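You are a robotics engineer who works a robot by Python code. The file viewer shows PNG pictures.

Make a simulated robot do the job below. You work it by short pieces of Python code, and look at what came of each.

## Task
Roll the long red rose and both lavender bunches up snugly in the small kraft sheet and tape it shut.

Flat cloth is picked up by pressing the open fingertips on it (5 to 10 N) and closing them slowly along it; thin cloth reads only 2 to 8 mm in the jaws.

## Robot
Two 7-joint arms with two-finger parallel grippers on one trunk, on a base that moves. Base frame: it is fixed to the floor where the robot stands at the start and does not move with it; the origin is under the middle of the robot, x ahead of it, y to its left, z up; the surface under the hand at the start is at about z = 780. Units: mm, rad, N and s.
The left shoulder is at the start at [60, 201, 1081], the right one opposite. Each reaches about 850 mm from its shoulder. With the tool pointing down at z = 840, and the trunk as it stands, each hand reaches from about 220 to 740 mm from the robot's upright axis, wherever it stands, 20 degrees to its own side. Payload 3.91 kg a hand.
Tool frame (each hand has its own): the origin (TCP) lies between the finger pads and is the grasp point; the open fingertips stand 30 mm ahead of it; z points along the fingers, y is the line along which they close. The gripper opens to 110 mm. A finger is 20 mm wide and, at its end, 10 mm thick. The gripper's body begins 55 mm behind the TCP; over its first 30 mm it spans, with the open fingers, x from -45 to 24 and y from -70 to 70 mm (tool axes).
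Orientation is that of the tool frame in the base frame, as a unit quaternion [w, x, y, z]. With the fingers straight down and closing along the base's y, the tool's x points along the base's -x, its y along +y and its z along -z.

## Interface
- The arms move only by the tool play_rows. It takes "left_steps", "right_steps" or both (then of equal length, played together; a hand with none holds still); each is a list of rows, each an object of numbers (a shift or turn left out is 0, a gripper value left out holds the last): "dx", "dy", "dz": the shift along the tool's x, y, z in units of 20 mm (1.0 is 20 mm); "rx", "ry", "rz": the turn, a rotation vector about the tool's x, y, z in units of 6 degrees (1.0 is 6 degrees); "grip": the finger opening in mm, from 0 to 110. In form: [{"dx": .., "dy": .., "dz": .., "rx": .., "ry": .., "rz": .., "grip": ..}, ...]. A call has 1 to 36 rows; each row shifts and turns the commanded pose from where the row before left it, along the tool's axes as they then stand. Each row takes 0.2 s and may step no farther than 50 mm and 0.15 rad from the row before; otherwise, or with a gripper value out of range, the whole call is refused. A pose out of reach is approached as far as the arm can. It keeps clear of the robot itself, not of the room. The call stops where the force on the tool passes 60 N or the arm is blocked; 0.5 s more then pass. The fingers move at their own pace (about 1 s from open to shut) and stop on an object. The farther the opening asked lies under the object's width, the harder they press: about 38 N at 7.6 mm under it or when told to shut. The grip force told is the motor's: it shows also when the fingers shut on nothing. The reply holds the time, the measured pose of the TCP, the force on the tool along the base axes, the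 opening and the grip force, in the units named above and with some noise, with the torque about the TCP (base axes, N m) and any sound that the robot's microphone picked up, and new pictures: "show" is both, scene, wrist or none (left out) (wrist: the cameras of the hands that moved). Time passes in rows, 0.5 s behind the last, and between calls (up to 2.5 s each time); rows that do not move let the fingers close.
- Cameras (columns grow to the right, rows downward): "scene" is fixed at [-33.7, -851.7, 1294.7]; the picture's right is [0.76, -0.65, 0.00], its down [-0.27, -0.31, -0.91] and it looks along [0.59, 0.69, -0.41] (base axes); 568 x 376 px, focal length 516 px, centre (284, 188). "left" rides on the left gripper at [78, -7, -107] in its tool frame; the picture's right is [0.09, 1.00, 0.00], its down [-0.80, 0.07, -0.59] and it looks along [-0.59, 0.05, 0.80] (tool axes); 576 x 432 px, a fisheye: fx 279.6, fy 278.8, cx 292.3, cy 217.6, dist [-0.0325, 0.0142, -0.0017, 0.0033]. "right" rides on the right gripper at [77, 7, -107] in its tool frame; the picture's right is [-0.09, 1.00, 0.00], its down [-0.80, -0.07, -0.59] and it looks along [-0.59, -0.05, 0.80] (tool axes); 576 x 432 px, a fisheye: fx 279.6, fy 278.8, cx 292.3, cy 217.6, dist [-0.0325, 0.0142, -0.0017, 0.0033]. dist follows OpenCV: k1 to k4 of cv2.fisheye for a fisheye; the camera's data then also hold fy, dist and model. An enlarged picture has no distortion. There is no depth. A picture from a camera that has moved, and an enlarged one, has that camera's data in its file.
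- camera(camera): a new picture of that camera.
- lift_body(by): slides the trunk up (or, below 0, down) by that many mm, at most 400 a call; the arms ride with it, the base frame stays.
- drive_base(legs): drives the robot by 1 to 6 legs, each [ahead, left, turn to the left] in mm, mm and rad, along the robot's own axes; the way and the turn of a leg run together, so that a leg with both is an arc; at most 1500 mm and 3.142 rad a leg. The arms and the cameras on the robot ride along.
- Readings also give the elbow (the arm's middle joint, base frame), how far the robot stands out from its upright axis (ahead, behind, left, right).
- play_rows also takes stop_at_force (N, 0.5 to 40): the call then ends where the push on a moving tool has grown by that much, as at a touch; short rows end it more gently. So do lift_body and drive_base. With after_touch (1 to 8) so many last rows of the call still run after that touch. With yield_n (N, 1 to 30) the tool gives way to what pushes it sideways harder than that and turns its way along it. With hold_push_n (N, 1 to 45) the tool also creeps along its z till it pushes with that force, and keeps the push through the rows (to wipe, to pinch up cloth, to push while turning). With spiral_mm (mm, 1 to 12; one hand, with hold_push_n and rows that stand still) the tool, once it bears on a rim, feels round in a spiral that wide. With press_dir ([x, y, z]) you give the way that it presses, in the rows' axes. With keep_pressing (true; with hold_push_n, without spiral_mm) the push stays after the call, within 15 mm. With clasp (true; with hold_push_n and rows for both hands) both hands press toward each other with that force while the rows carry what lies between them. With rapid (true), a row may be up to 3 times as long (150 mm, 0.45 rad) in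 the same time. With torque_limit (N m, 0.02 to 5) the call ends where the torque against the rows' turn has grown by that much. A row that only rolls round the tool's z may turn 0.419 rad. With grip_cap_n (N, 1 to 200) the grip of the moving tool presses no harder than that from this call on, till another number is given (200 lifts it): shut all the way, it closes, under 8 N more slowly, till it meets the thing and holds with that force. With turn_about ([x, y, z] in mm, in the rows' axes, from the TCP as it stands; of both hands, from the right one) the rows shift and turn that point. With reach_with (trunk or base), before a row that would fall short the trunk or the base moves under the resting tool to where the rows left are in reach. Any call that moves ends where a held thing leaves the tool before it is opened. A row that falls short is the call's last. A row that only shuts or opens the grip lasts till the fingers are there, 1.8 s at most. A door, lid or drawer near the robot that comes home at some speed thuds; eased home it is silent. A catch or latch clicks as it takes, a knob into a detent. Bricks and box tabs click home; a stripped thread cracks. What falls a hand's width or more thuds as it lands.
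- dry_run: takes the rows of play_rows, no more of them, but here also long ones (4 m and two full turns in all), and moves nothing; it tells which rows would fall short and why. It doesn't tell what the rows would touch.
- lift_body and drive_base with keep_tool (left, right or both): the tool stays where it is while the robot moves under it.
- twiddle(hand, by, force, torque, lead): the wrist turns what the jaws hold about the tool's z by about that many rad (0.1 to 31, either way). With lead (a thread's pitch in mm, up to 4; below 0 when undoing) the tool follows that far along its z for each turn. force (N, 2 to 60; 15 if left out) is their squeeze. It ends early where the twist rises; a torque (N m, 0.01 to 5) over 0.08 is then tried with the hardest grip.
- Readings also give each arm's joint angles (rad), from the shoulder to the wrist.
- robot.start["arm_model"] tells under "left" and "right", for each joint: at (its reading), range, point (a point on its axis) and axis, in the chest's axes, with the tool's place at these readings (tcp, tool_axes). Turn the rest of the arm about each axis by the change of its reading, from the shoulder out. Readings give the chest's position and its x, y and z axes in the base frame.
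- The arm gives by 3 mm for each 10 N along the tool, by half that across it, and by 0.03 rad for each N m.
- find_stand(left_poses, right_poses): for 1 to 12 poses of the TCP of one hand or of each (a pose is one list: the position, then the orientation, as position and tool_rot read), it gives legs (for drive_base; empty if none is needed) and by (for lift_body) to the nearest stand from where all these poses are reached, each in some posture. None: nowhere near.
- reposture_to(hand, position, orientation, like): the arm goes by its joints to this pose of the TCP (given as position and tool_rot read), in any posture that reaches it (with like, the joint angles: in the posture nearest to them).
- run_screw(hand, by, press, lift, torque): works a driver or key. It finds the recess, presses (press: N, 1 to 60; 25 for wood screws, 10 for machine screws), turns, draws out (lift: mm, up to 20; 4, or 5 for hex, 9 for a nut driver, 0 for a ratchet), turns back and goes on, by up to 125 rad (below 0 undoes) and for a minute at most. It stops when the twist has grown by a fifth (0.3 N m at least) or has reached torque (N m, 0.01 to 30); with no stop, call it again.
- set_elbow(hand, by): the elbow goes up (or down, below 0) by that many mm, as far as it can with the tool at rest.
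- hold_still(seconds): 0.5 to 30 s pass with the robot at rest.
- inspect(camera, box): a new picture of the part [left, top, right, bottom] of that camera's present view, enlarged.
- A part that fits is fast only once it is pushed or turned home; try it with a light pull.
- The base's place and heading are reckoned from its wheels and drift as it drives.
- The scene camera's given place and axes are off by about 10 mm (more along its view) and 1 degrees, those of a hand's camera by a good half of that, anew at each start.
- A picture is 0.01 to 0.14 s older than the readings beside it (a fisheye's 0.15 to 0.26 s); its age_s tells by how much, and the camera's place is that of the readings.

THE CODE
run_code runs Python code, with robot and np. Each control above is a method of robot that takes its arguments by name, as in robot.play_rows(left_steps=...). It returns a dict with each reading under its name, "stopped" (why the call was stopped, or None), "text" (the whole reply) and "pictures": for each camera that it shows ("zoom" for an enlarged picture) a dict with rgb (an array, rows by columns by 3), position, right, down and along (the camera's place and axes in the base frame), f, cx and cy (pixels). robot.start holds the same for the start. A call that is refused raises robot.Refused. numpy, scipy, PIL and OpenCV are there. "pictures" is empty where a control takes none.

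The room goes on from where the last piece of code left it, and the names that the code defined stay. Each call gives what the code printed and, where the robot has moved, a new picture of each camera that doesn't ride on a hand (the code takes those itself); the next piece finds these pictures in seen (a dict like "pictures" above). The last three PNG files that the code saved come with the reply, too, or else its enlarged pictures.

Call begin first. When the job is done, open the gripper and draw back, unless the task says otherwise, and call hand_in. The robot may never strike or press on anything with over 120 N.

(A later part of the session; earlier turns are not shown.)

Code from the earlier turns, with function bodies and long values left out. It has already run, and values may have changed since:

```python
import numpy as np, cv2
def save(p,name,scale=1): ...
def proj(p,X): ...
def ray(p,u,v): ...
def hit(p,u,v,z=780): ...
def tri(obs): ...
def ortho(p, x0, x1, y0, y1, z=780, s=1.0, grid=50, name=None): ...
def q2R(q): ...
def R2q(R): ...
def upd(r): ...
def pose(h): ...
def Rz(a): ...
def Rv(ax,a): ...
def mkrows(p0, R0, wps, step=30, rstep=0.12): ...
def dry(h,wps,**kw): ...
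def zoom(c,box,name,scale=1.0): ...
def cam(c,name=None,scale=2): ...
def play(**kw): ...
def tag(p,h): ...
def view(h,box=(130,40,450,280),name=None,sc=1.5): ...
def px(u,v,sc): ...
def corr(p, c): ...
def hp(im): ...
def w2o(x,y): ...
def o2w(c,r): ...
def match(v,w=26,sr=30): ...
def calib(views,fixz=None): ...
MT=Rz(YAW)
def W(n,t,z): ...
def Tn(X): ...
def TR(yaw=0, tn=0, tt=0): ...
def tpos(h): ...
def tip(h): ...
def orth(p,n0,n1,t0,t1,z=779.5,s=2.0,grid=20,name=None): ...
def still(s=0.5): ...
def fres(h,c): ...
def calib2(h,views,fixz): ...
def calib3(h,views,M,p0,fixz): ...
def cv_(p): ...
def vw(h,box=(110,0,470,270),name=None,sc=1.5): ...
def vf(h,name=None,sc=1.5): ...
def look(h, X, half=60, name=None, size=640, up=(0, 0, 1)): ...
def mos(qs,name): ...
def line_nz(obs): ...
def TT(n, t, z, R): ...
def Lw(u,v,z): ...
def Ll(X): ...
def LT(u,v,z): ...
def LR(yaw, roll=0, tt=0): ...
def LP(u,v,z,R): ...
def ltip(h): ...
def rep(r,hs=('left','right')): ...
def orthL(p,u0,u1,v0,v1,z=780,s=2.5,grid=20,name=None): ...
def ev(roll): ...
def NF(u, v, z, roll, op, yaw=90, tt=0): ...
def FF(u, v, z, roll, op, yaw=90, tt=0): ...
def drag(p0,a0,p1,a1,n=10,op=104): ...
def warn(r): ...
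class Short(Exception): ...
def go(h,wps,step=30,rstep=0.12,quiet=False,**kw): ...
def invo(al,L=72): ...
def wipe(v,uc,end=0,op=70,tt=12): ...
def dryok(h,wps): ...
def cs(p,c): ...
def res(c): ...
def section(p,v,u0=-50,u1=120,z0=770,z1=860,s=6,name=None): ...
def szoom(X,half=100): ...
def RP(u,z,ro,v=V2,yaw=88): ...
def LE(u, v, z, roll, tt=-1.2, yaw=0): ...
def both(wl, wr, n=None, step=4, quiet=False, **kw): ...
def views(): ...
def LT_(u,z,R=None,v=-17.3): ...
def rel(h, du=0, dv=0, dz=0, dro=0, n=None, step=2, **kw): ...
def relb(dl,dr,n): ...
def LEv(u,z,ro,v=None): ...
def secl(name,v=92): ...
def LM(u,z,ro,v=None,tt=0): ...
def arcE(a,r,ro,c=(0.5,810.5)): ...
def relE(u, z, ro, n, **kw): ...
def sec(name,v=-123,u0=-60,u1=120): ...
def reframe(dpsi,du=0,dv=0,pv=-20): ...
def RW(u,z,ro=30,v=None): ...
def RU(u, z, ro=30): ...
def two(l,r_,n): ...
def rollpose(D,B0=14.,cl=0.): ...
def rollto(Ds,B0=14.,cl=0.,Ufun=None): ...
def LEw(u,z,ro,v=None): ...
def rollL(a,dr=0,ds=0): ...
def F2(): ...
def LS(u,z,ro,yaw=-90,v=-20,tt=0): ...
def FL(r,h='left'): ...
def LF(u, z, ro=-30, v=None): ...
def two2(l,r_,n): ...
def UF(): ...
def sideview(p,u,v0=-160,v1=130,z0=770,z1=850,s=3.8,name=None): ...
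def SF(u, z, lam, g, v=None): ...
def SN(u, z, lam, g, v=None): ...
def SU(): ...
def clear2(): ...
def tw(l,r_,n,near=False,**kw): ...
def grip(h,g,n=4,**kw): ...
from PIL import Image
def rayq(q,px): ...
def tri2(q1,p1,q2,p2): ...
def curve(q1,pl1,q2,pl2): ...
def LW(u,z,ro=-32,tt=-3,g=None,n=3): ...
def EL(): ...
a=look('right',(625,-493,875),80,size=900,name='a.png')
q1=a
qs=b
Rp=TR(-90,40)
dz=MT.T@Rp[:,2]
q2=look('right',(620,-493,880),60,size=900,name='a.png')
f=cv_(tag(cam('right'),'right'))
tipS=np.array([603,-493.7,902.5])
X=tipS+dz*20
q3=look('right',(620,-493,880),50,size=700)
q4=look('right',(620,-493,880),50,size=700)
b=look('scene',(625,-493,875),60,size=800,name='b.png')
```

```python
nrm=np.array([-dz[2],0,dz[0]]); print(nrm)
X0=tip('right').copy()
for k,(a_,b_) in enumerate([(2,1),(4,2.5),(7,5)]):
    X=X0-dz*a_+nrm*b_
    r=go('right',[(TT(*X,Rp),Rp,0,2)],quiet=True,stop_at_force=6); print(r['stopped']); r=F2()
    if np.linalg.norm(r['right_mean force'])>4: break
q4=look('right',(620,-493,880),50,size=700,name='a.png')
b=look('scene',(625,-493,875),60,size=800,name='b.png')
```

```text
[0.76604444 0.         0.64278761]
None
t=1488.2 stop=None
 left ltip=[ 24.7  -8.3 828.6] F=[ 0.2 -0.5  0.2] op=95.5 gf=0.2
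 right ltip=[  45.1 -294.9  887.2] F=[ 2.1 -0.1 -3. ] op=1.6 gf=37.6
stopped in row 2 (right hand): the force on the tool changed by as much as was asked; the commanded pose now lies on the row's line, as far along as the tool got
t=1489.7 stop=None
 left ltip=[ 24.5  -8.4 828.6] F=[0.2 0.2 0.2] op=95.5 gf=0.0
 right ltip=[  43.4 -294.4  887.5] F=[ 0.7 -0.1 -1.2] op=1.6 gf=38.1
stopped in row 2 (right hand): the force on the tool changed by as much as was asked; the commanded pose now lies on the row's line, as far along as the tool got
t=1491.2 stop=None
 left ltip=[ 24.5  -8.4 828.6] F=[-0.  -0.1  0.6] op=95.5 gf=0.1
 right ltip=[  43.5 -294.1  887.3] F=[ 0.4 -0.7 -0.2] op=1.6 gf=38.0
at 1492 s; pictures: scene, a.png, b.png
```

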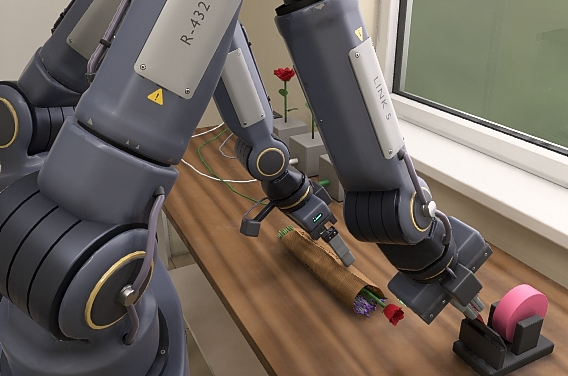

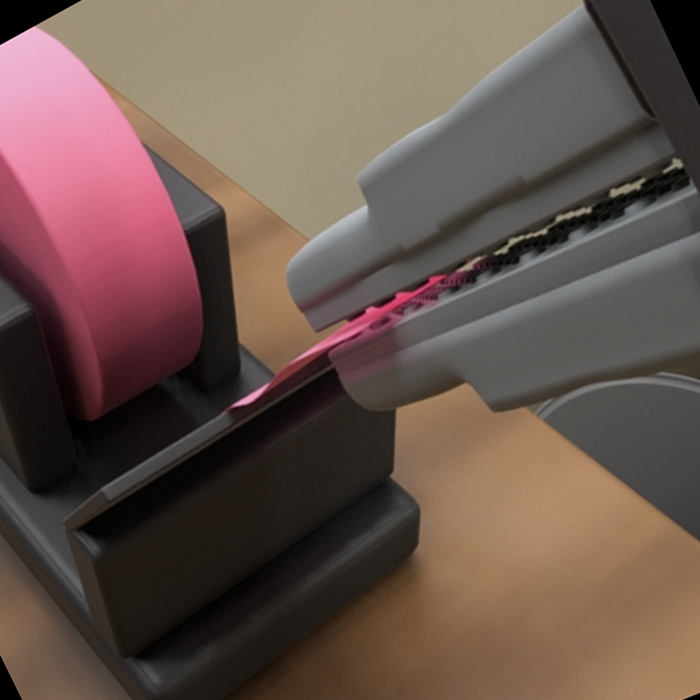

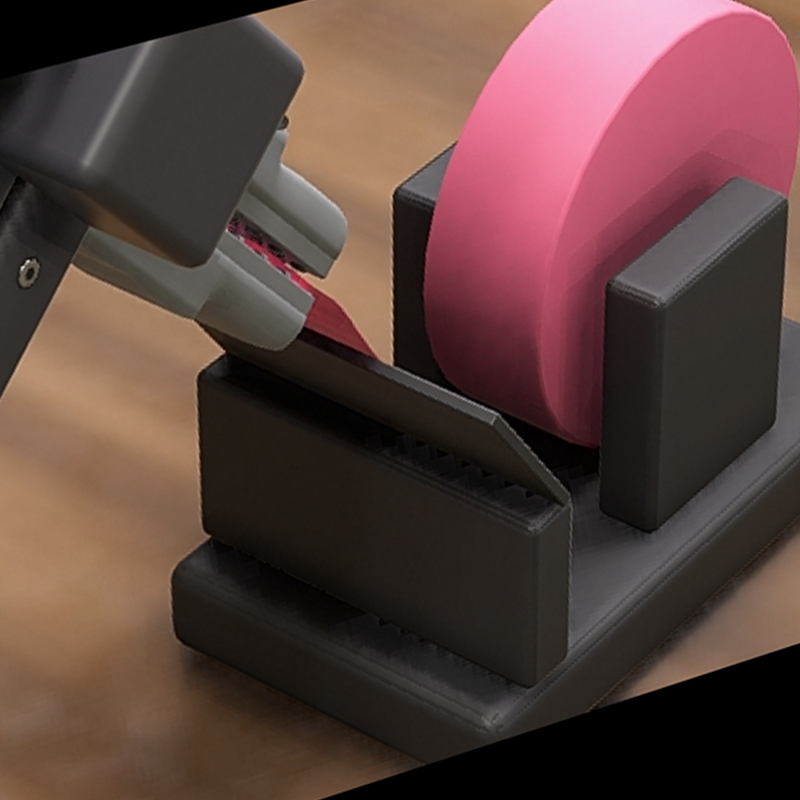

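```python
X0=tip('right').copy(); print(X0)
E=X0+dz*33
def arc(th,L,tn):
    a=np.radians(th); X=E+L*(-dz*np.cos(a)+nrm*np.sin(a)); R=TR(-90,tn); return (TT(*X,R),R,0)
for th,L,tn in [(15,32,28),(30,31.5,16),(45,31,5)]:
    r=go('right',[(*arc(th,L,tn),4)],quiet=True,stop_at_force=4); print(th,r['stopped']); r=F2()
    if np.linalg.norm(r['right_mean force'])>3: break
EL()
q4=look('right',(635,-494,875),50,size=700,name='a.png',up=(0,0,1))
b=look('scene',(630,-493,875),60,size=800,name='b.png')
```

```text
[ 616.45385242 -495.2906167   887.25329934]
15 stopped in row 4 (right hand): the force on the tool changed by as much as was asked; the commanded pose now lies on the row's line, as far along as the tool got
t=1494.4 stop=None
 left ltip=[ 24.6  -8.5 828.6] F=[ 0.  -0.   0.2] op=95.5 gf=0.2
 right ltip=[  51.8 -293.3  892.3] F=[ 1.  -1.3 -3.6] op=1.6 gf=38.0
  left low edge [ 16.2 823.3] lean -32.5 v -8.5
at 1494 s; pictures: scene, a.png, b.png
```

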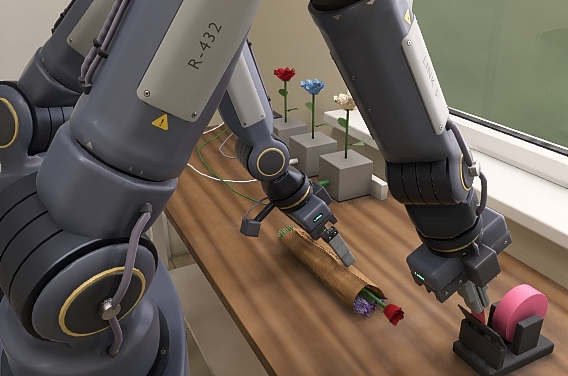

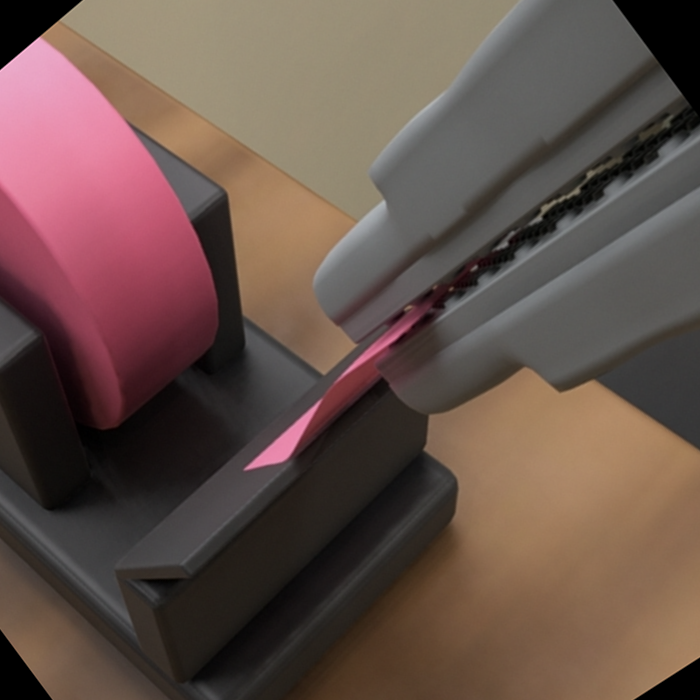

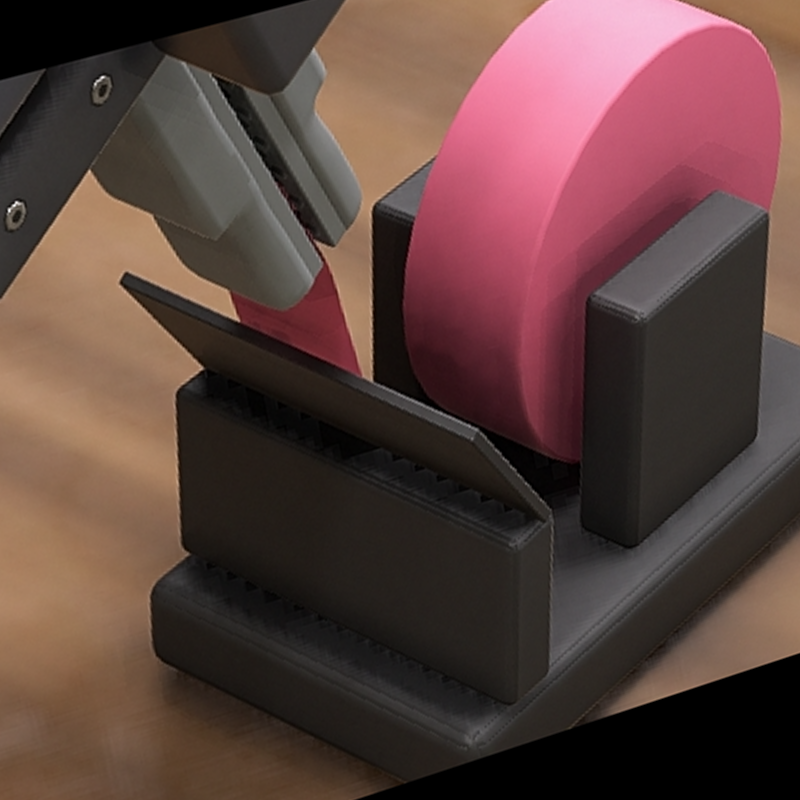

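```python
E=X0+dz*36
print(np.linalg.norm(tip('right')-E))
go('right',[(*arc(22,33.5,20),3),(*arc(38,33,8),4),(*arc(55,33,-2),4)],quiet=True,stop_at_force=5); r=F2(); print(tip('right'))
q4=look('right',(645,-494,870),50,size=700)
r=go('right',[(*arc(55,38,-2),5)],quiet=True,stop_at_force=4); print(r['stopped']); r=F2(); print(tip('right'))
q5=look('right',(645,-494,870),50,size=700)
Image.fromarray(np.hstack([q4['rgb'],q5['rgb']])).save('a.png')
b=look('scene',(640,-493,875),60,size=800,name='b.png')
```

```text
35.892378926533475
t=1498.2 stop=None
 left ltip=[ 24.5  -8.5 828.6] F=[-0.  -0.3  0.5] op=95.5 gf=0.1
 right ltip=[  74.1 -294.8  891.5] F=[ 0.2 -0.1  0.1] op=1.6 gf=37.4
[ 647.07821866 -495.09277522  891.51398837]
None
t=1500.0 stop=None
 left ltip=[ 24.5  -8.5 828.7] F=[-0.1  0.3 -0.1] op=95.5 gf=0.1
 right ltip=[  77.8 -296.4  896.9] F=[-0.1  0.8 -2.1] op=1.6 gf=37.5
[ 650.85642443 -496.59617466  896.92365034]
at 1500 s; pictures: scene, a.png, b.png
```

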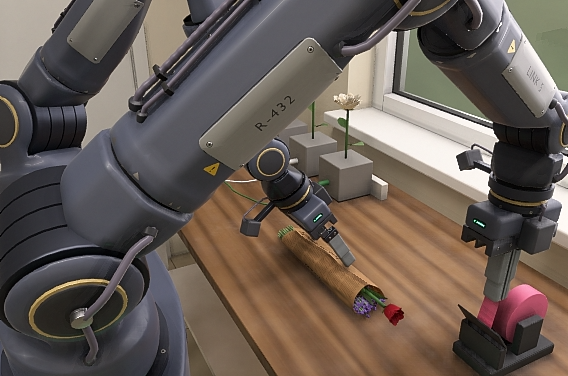

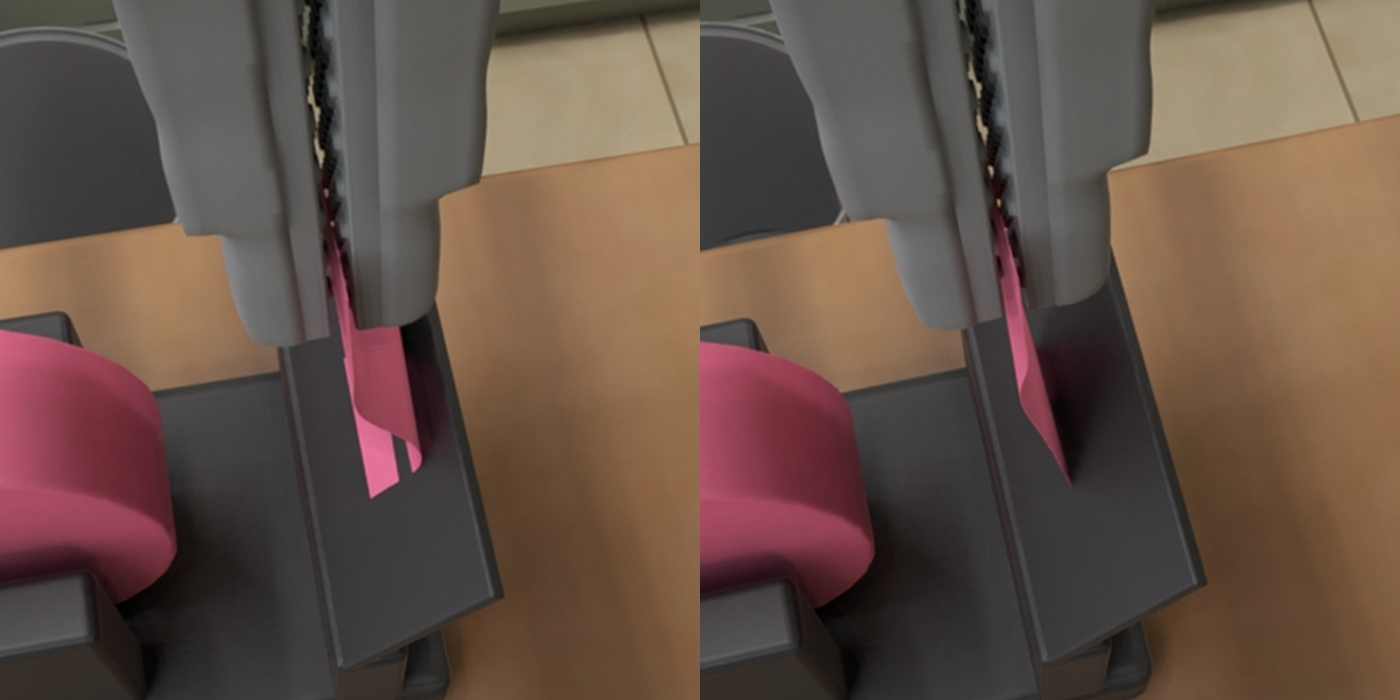

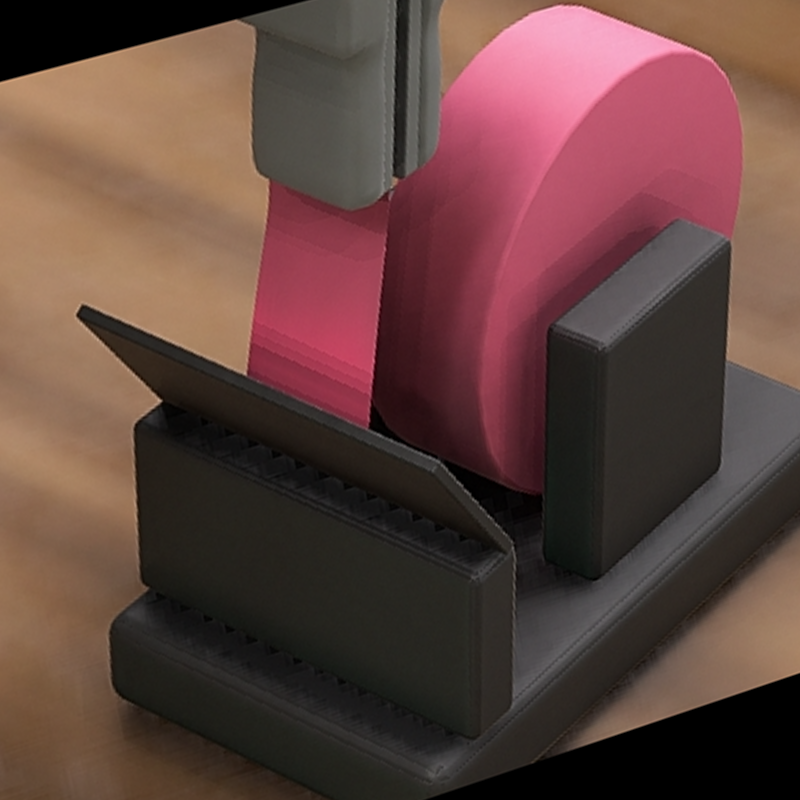

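```python
for L in (40.5,44,50):
    r=go('right',[(*arc(56,L,-2),3)],quiet=True,stop_at_force=3); print(r['stopped']); r=F2(); print(tip('right'))
    if np.linalg.norm(r['right_mean force'])>3.5: break
q5=look('right',(645,-494,875),50,size=700,name='a.png')
b=look('scene',(640,-493,875),60,size=800,name='b.png')
```

```text
None
t=1502.2 stop=None
 left ltip=[ 24.5  -8.5 828.6] F=[ 0.  -0.4  0.2] op=95.5 gf=0.1
 right ltip=[  75.3 -294.1  899. ] F=[-0.4 -0.4 -1.1] op=1.6 gf=38.4
[ 648.22638032 -494.37098521  899.02365429]
None
t=1504.0 stop=None
 left ltip=[ 24.5  -8.5 828.6] F=[0.1 0.3 0.2] op=95.5 gf=0.0
 right ltip=[  80.2 -293.5  901. ] F=[-0.1 -0.3  0. ] op=1.6 gf=37.7
[ 653.11141257 -493.65576144  901.01397857]
None
t=1506.0 stop=None
 left ltip=[ 24.5  -8.5 828.6] F=[-0.2 -0.1 -0. ] op=95.5 gf=0.1
 right ltip=[  80.  -296.2  906.7] F=[ 0.1 -0.1 -0.2] op=1.6 gf=37.9
[ 653.02282788 -496.35724794  906.71728337]
at 1507 s; pictures: scene, a.png, b.png
```

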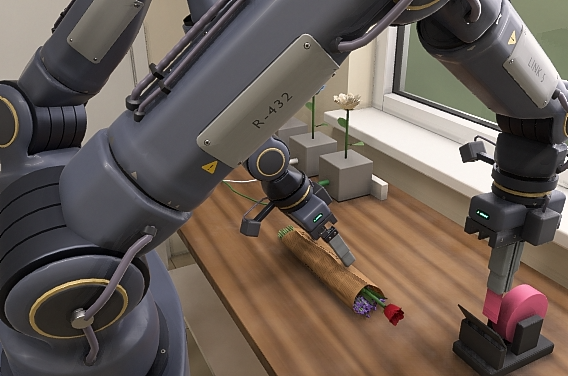

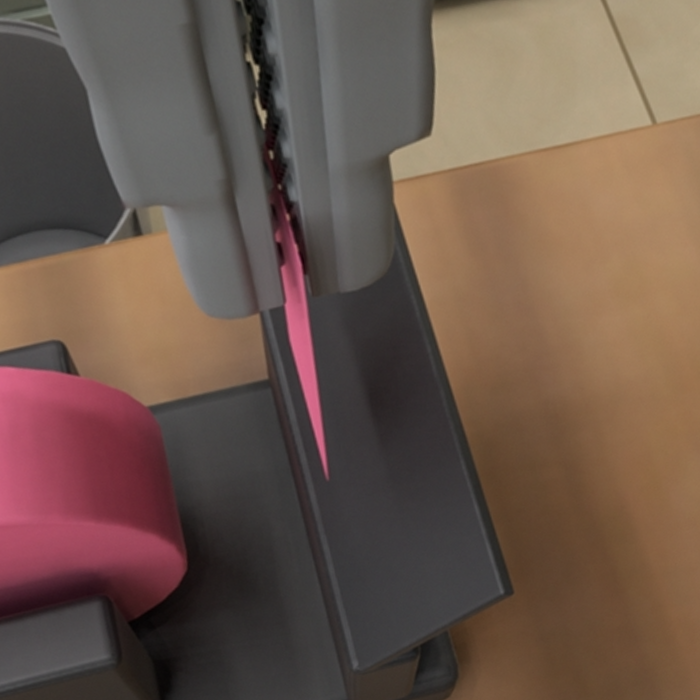

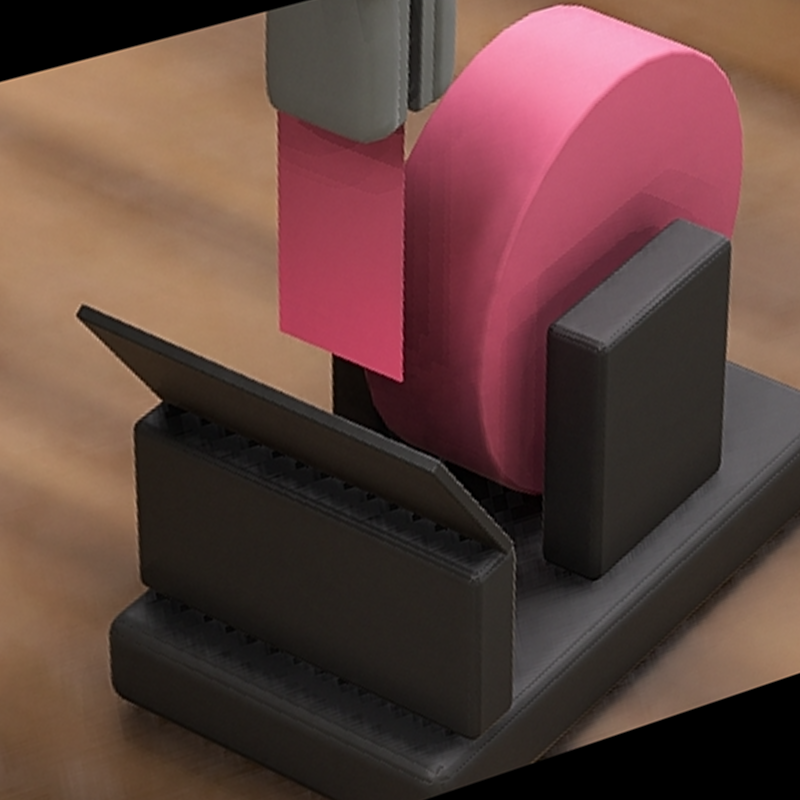

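```python
R0=TR(-90,0); R1=TR(0,0); R2=TR(90,-10)
w=[(TT(650,-495,960,R0),R0,0),(TT(620,-480,990,R0),R0,0),(TT(610,-460,990,R1),R1,0),(TT(620,-430,980,R2),R2,0)]
print(dryok('right',w))
go('right',w,quiet=True); r=F2(); EL(); print(tip('right'),r['right_joint angles'])
X=tip('right')
b=look('scene',X+np.array([0,0,-15]),50,size=800,name='b.png')
q5=look('right',X+np.array([0,0,-15]),50,size=800,name='a.png')
c=look('scene',(640,-493,860),90,size=700,name='c.png')
```

```text
True
t=1514.0 stop=None
 left ltip=[ 24.5  -8.5 828.6] F=[-0.  -0.1  0. ] op=95.5 gf=0.0
 right ltip=[  49. -230.  981.] F=[ 0.  -0.2 -0.3] op=1.6 gf=37.6
  left low edge [ 16.1 823.3] lean -32.5 v -8.5
[ 620.27784912 -431.04062902  980.97148705] [0.25, 0.77, 0.641, 1.363, -0.702, 1.48, -1.04]
at 1514 s; pictures: scene, b.png, a.png, c.png
```

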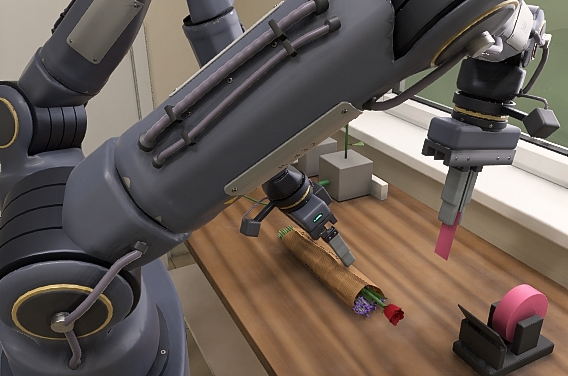

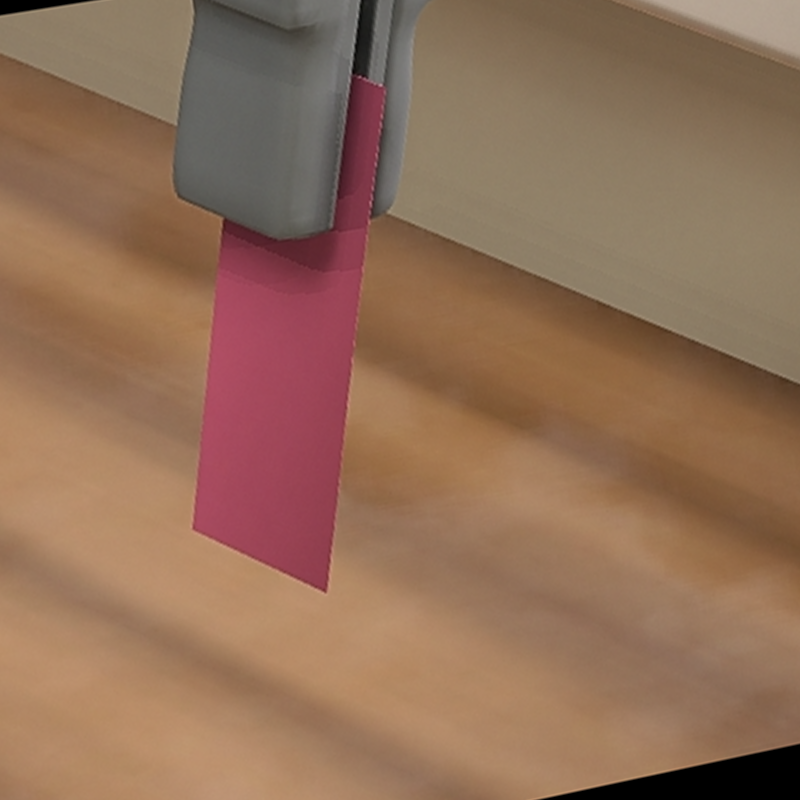

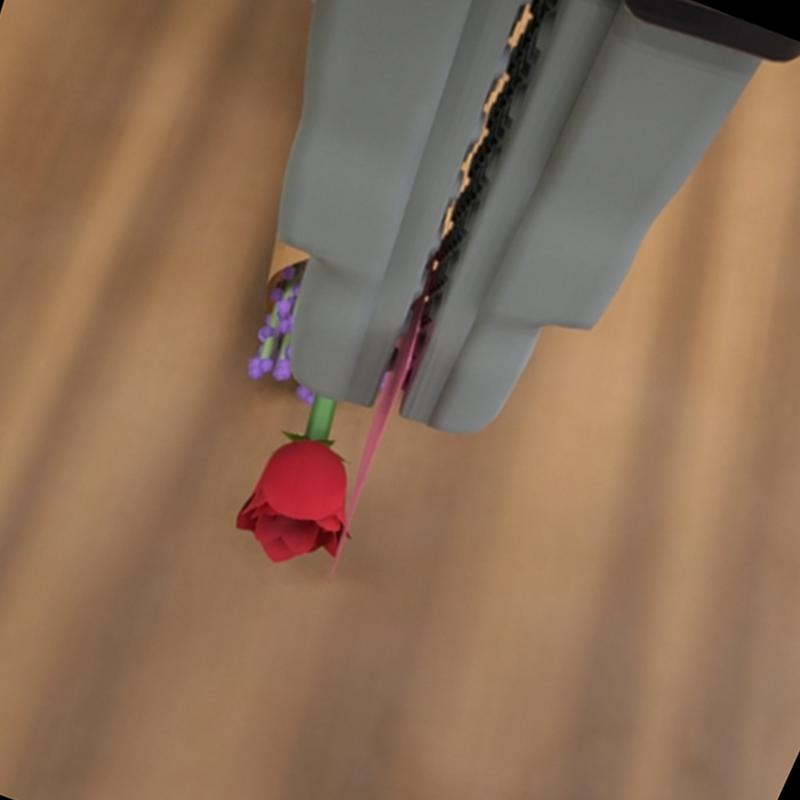

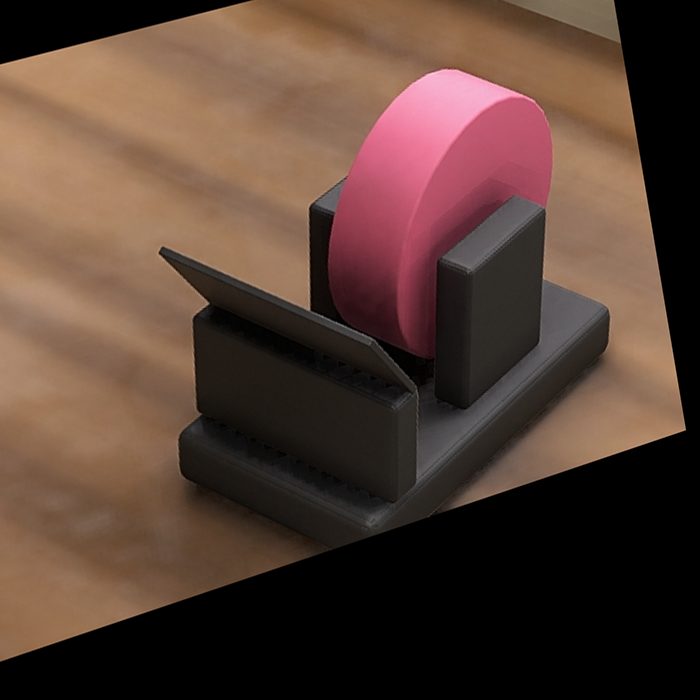

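```python
VT=-12
def RT(u,z,ro,v=None): return LS(u,z,ro,yaw=90,v=VT if v is None else v)
w=[(*RT(60,930,25,v=-150),0),(*RT(62,900,45,v=-60),0),(*RT(55,875,52),0),(*RT(27,851,55),0),(*RT(27,839,55),0),(*RT(31,823,58),0)]
rows=mkrows(*pose('right'),w); print(len(rows))
print(robot.dry_run(right_steps=rows[:36])['text'])
```

```text
14
right hand would fall short: row 8, 9, 10, 14 (row 8: joint 6 at its end (1 is at the shoulder); short by 23.0 mm and 0.087 rad; no clear posture reaches the last pose from here; it does with the base 100.0 mm ahead and 0.0 to the left; it does with the tool turned by [-0.122, -0.506, 0.0] rad about the base axes; with reach_with the robot looks for a place from which the rows are in reach)
at 1514 s; pictures: scene
```

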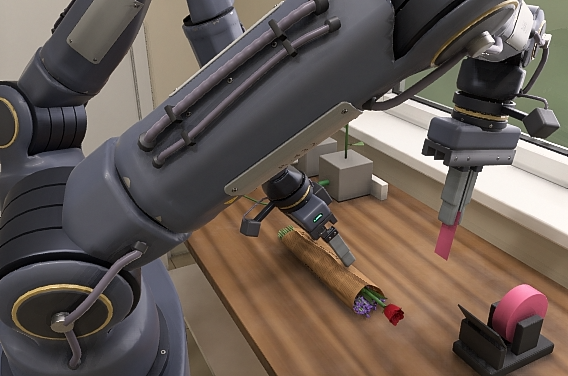

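```python
for ro in (42,46,50):
    w=[(*RT(55,930,22,v=-150),0),(*RT(55,905,35,v=-60),0),(*RT(45,880,ro-4),0),(*RT(25,858,ro),0),(*RT(22,843,ro),0),(*RT(32,823,ro),0),(*RT(38,818,ro),0)]
    rows=mkrows(*pose('right'),w); print(ro,len(rows),robot.dry_run(right_steps=rows[:36])['text'][:260])
```

```text
42 14 every row is in reach
46 14 right hand would fall short: row 14 (row 14: joint 6 at its end (1 is at the shoulder); short by 10.0 mm and 0.017 rad; no clear posture reaches the last pose from here; it does with the base 100.0 mm ahead and 0.0 to the left; it does with the tool turned by 
50 15 right hand would fall short: row 10, 15 (row 10: joint 6 at its end (1 is at the shoulder); short by 25.0 mm and 0.087 rad; no clear posture reaches the last pose from here; it does with the base 100.0 mm ahead and 0.0 to the left; it does with the tool turned
at 1514 s; pictures: scene
```

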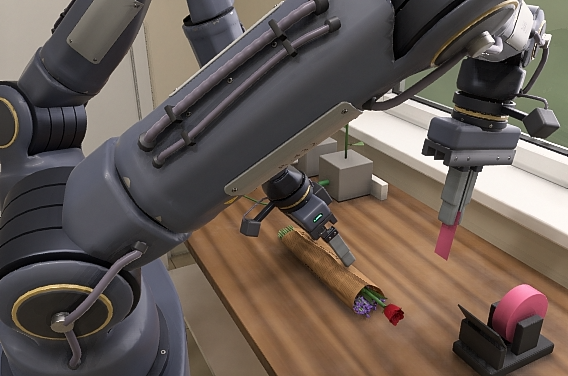

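```python
w=[(*RT(58,930,22,v=-150),0),(*RT(60,905,33,v=-60),0),(*RT(52,892,38),0)]
print(dryok('right',w))
go('right',w,quiet=True); r=F2(); EL(); print(clear2())
go('right',[(*RT(34,868,44),0,4)],quiet=True); r=F2(); EL(); print(clear2(),r['right_joint angles'])
qa=look('right',LT(10,-16,830),60,size=900,name='a.png')
qb=look('scene',LT(10,-16,830),80,size=800,name='b.png')
qc=look('left',LT(10,-12,830),80,size=800,name='c.png')
```

```text
True
t=1517.5 stop=None
 left ltip=[ 25.4  -6.8 826.1] F=[0.1 0.  0.3] op=95.5 gf=0.0
 right ltip=[ 53.8 -11.5 892.9] F=[-0.1  0.2 -0.4] op=1.6 gf=37.7
  left low edge [ 16.9 820.8] lean -32.5 v -6.8
25.5
t=1519.4 stop=None
 left ltip=[ 25.4  -6.8 826.1] F=[0.3 0.  0.1] op=95.5 gf=0.2
 right ltip=[ 32.9 -11.8 868.5] F=[0.3 0.1 0.2] op=1.6 gf=37.9
  left low edge [ 16.9 820.8] lean -32.5 v -6.8
26.4 [-0.291, 1.562, 0.276, 0.436, -0.262, 1.995, -1.037]
at 1520 s; pictures: scene, a.png, b.png, c.png
```

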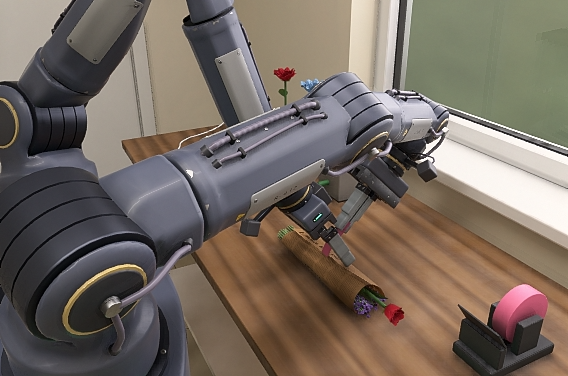

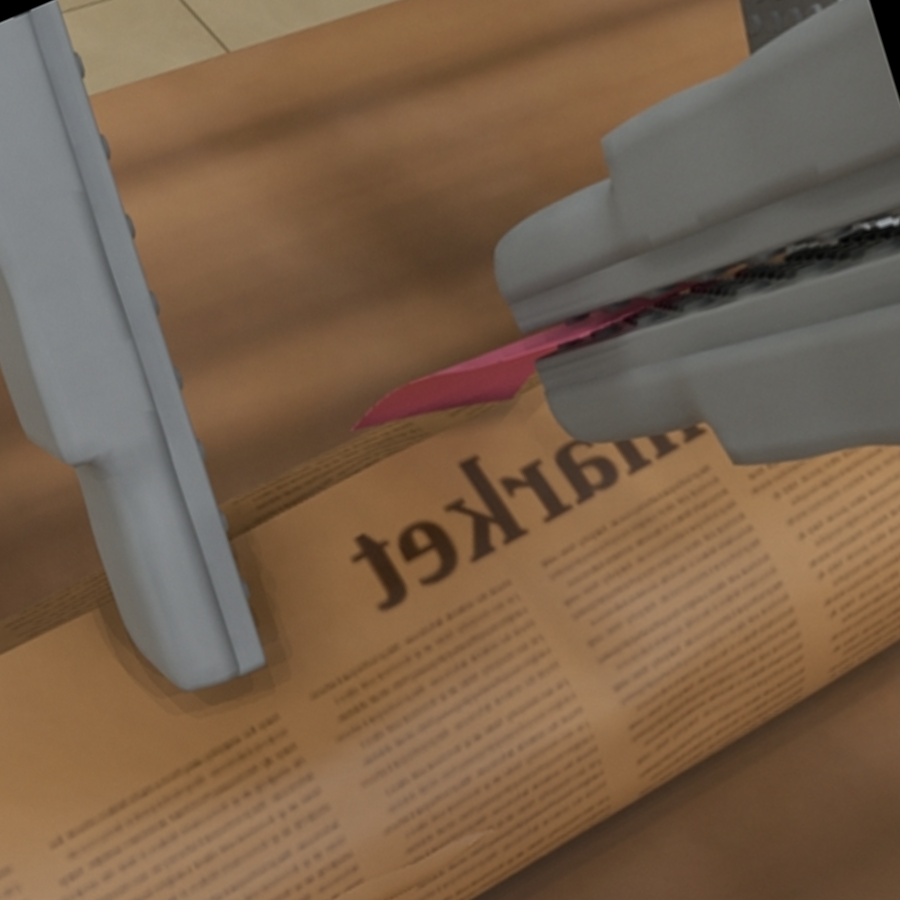

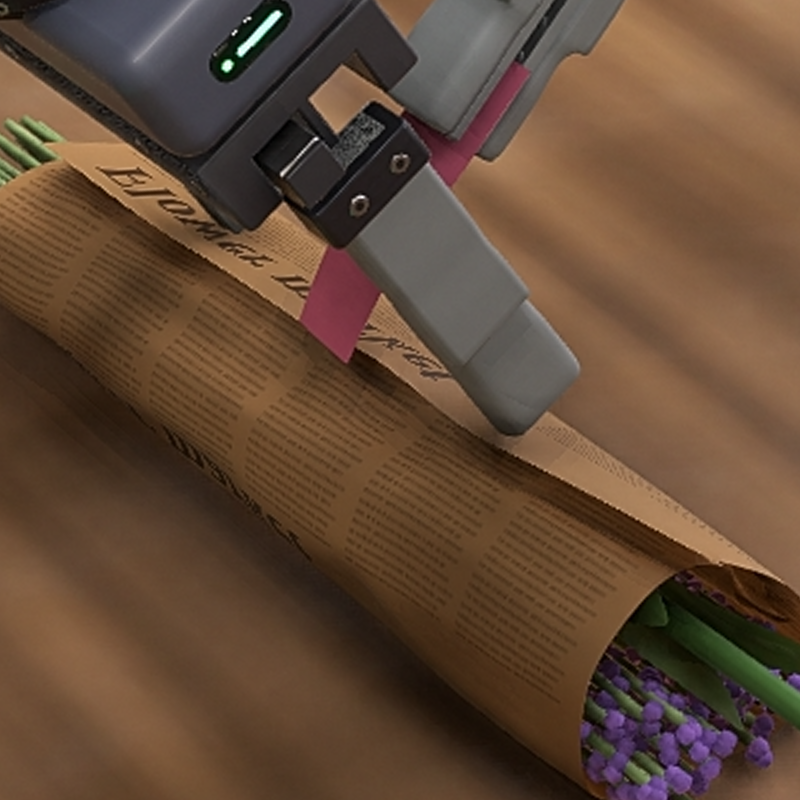

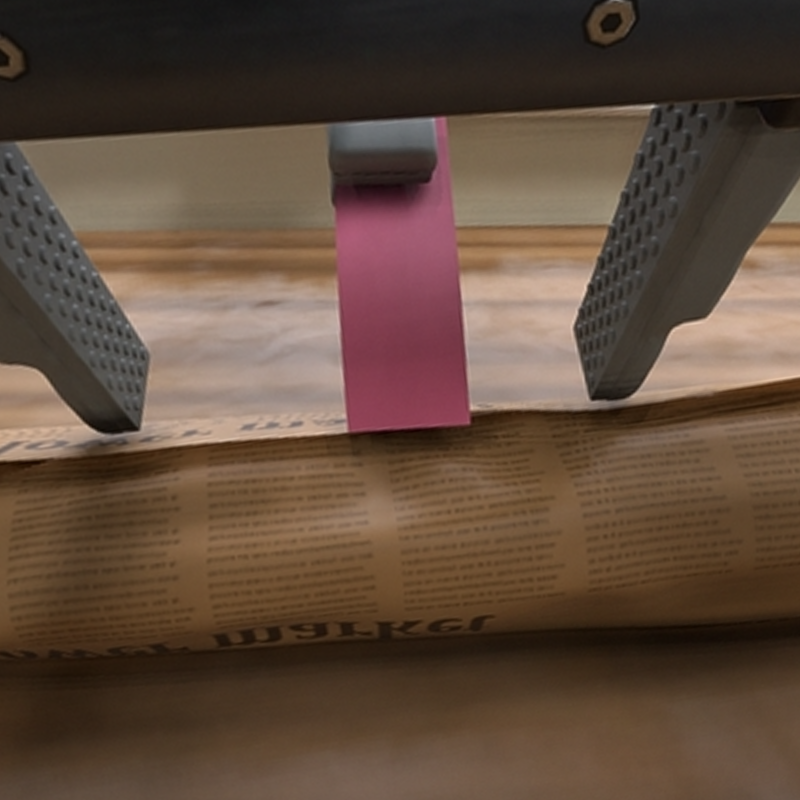

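```python
for nm,p1,p2,p3 in [('end -v',(470,424),(353,431),(349,363)),('end +v',(349,432),(515,398),(300,321))]:
    X,e=tri2(qc,p1,qa,p2); print(nm,Ll(X).round(1),round(e,1))
    X,e=tri2(qb,p3,qa,p2); print('  scene',nm,Ll(X).round(1),round(e,1))
    X,e=tri2(qb,p3,qc,p1); print('  scene/left',nm,Ll(X).round(1),round(e,1))
print(Ll(qa['position']),Ll(qc['position']))
# seam: right-camera pixels against the left-camera polyline
curve(qa,[(0,657),(235,541),(330,486),(400,454),(470,425)],qc,[(0,462),(100,455),(200,445),(300,435),(349,431),(470,410),(540,411),(600,408),(700,395),(799,378)])
sec('a.png')
```

```text
end -v [ -0.2 -24.7 829.7] 0.4
  scene end -v [  0.5 -21.4 838.3] 15.0
  scene/left end -v [ -7.5 -21.  840.8] 11.7
end +v [  4.   -1.5 826.7] 0.6
  scene end +v [  4.    2.2 834.5] 15.0
  scene/left end +v [ -5.1  -0.2 838.9] 12.0
[124.58416597 -90.14063284 975.24985195] [-107.35033041   -3.02777201  894.25102263]
(0, 657) [  9.1 -78.7 829.7] 0.0
(235, 541) [  7.  -46.7 827.9] 0.1
(330, 486) [  6.1 -32.1 828.8] 0.1
(400, 454) [  6.  -21.4 828.6] 0.1
(470, 425) [  5.4  -9.6 827.1] 0.0
at 1520 s; pictures: a.png
```

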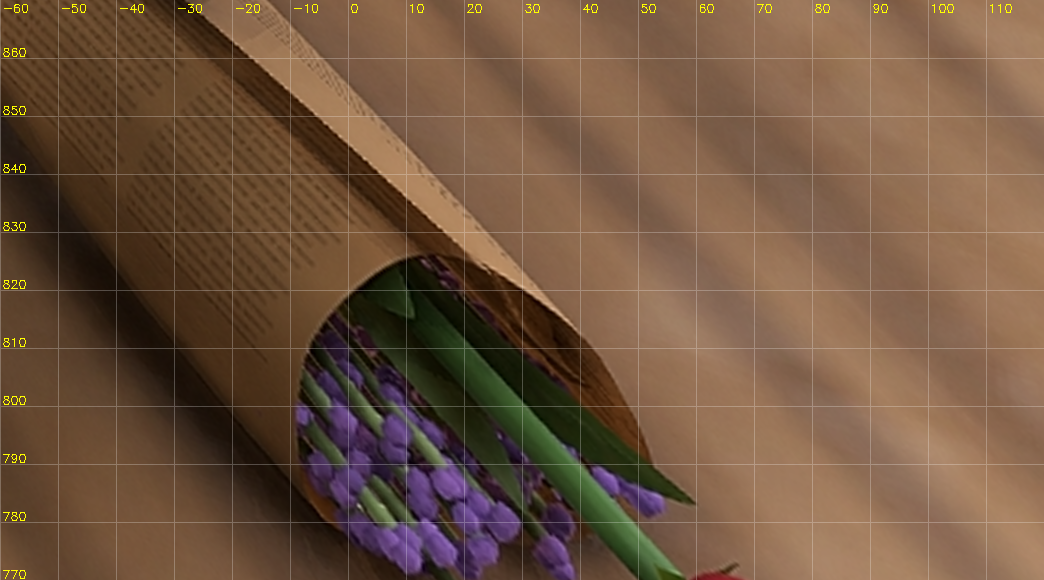

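```python
go('left',[LW(16.5,823,tt=-3.5,n=2)],quiet=True); EL()
go('right',[(*RT(27,872,44),0,4)],quiet=True); r=F2(); EL(); print(clear2(),r['right_joint angles'])
def views(hl=60):
    global qa,qb,qc
    qa=look('right',LT(10,-16,826),hl,size=800,name='a.png')
    qb=look('scene',LT(10,-16,826),hl,size=800,name='b.png')
    qc=look('left',LT(5,-14,826),hl,size=800,name='c.png')
views()
```

```text
left low edge [ 16.2 824.8] lean -31.8 v -7.3
t=1522.7 stop=None
 left ltip=[ 24.8  -7.5 830.1] F=[ 0.1 -0.   0.1] op=95.5 gf=0.0
 right ltip=[ 27.9 -13.3 872.3] F=[-0.3  0.4 -0. ] op=1.6 gf=38.0
  left low edge [ 16.3 824.9] lean -31.8 v -7.5
22.3 [-0.283, 1.529, 0.281, 0.501, -0.255, 1.97, -1.025]
at 1523 s; pictures: scene, a.png, b.png, c.png
```

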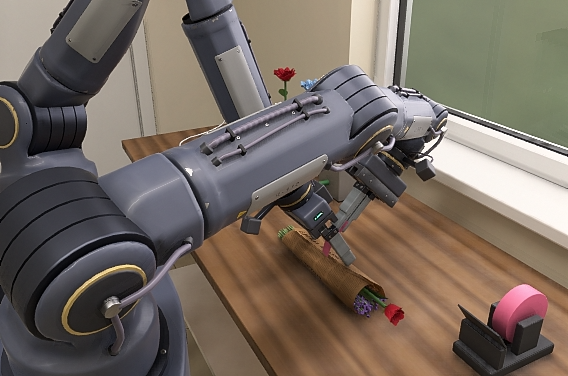

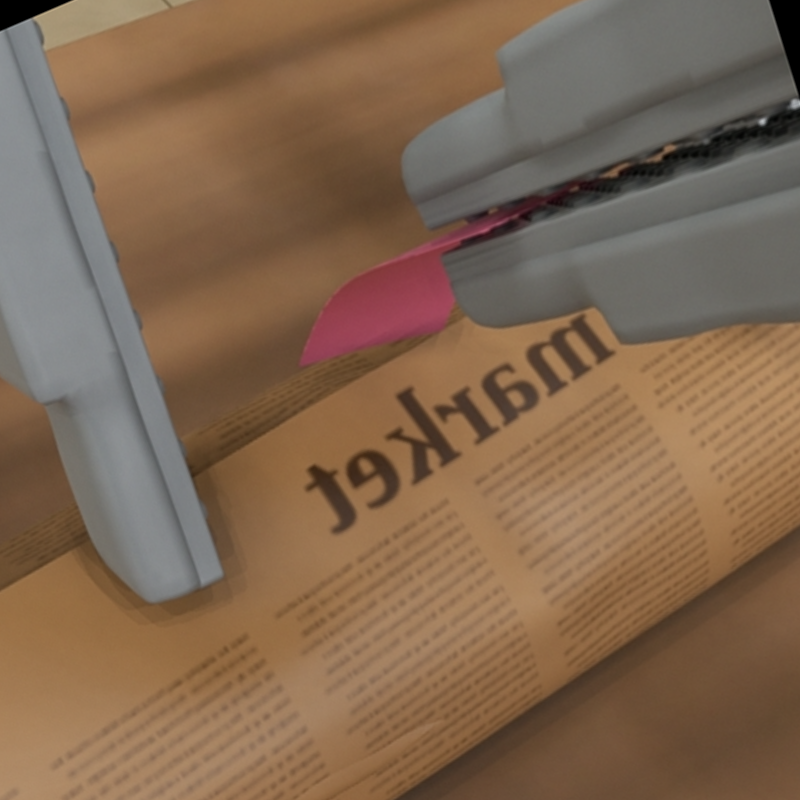

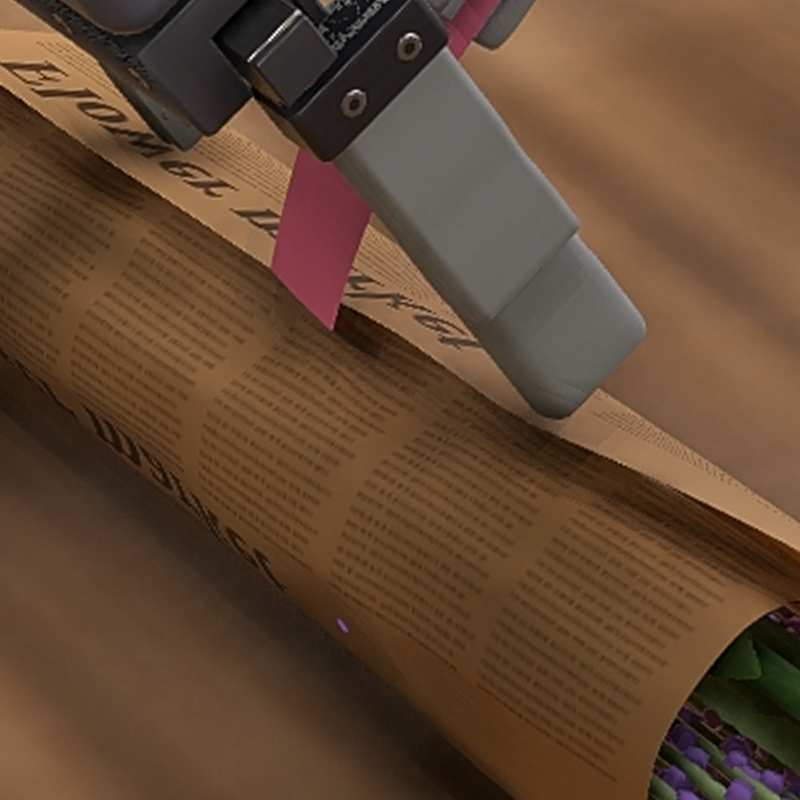

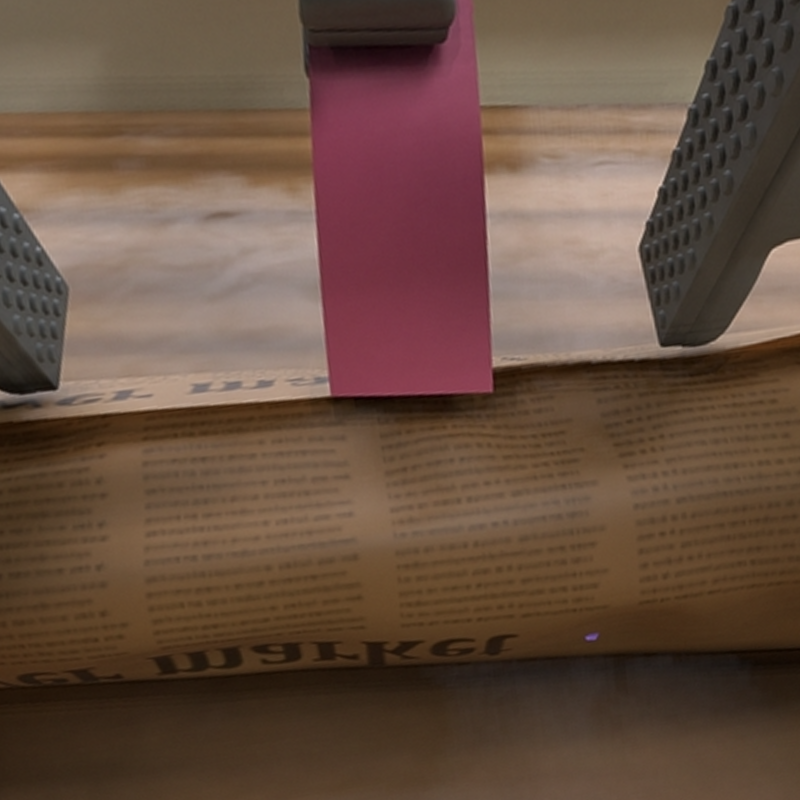

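```python
for nm,p1,p2 in [('end -v',(493,392),(300,366)),('end +v',(331,395),(445,329))]:
    X,e=tri2(qc,p1,qa,p2); print(nm,Ll(X).round(1),round(e,1))
z1=look('right',LT(4,-8,827),22,size=800,name='a.png')
z2=look('left',LT(4,-10,827),22,size=800,name='c.png')
z3=look('scene',LT(4,-10,827),30,size=800,name='b.png')
```

```text
end -v [ -0.8 -26.8 830.4] 0.4
end +v [  3.8  -3.5 828.2] 0.7
at 1523 s; pictures: a.png, c.png, b.png
```

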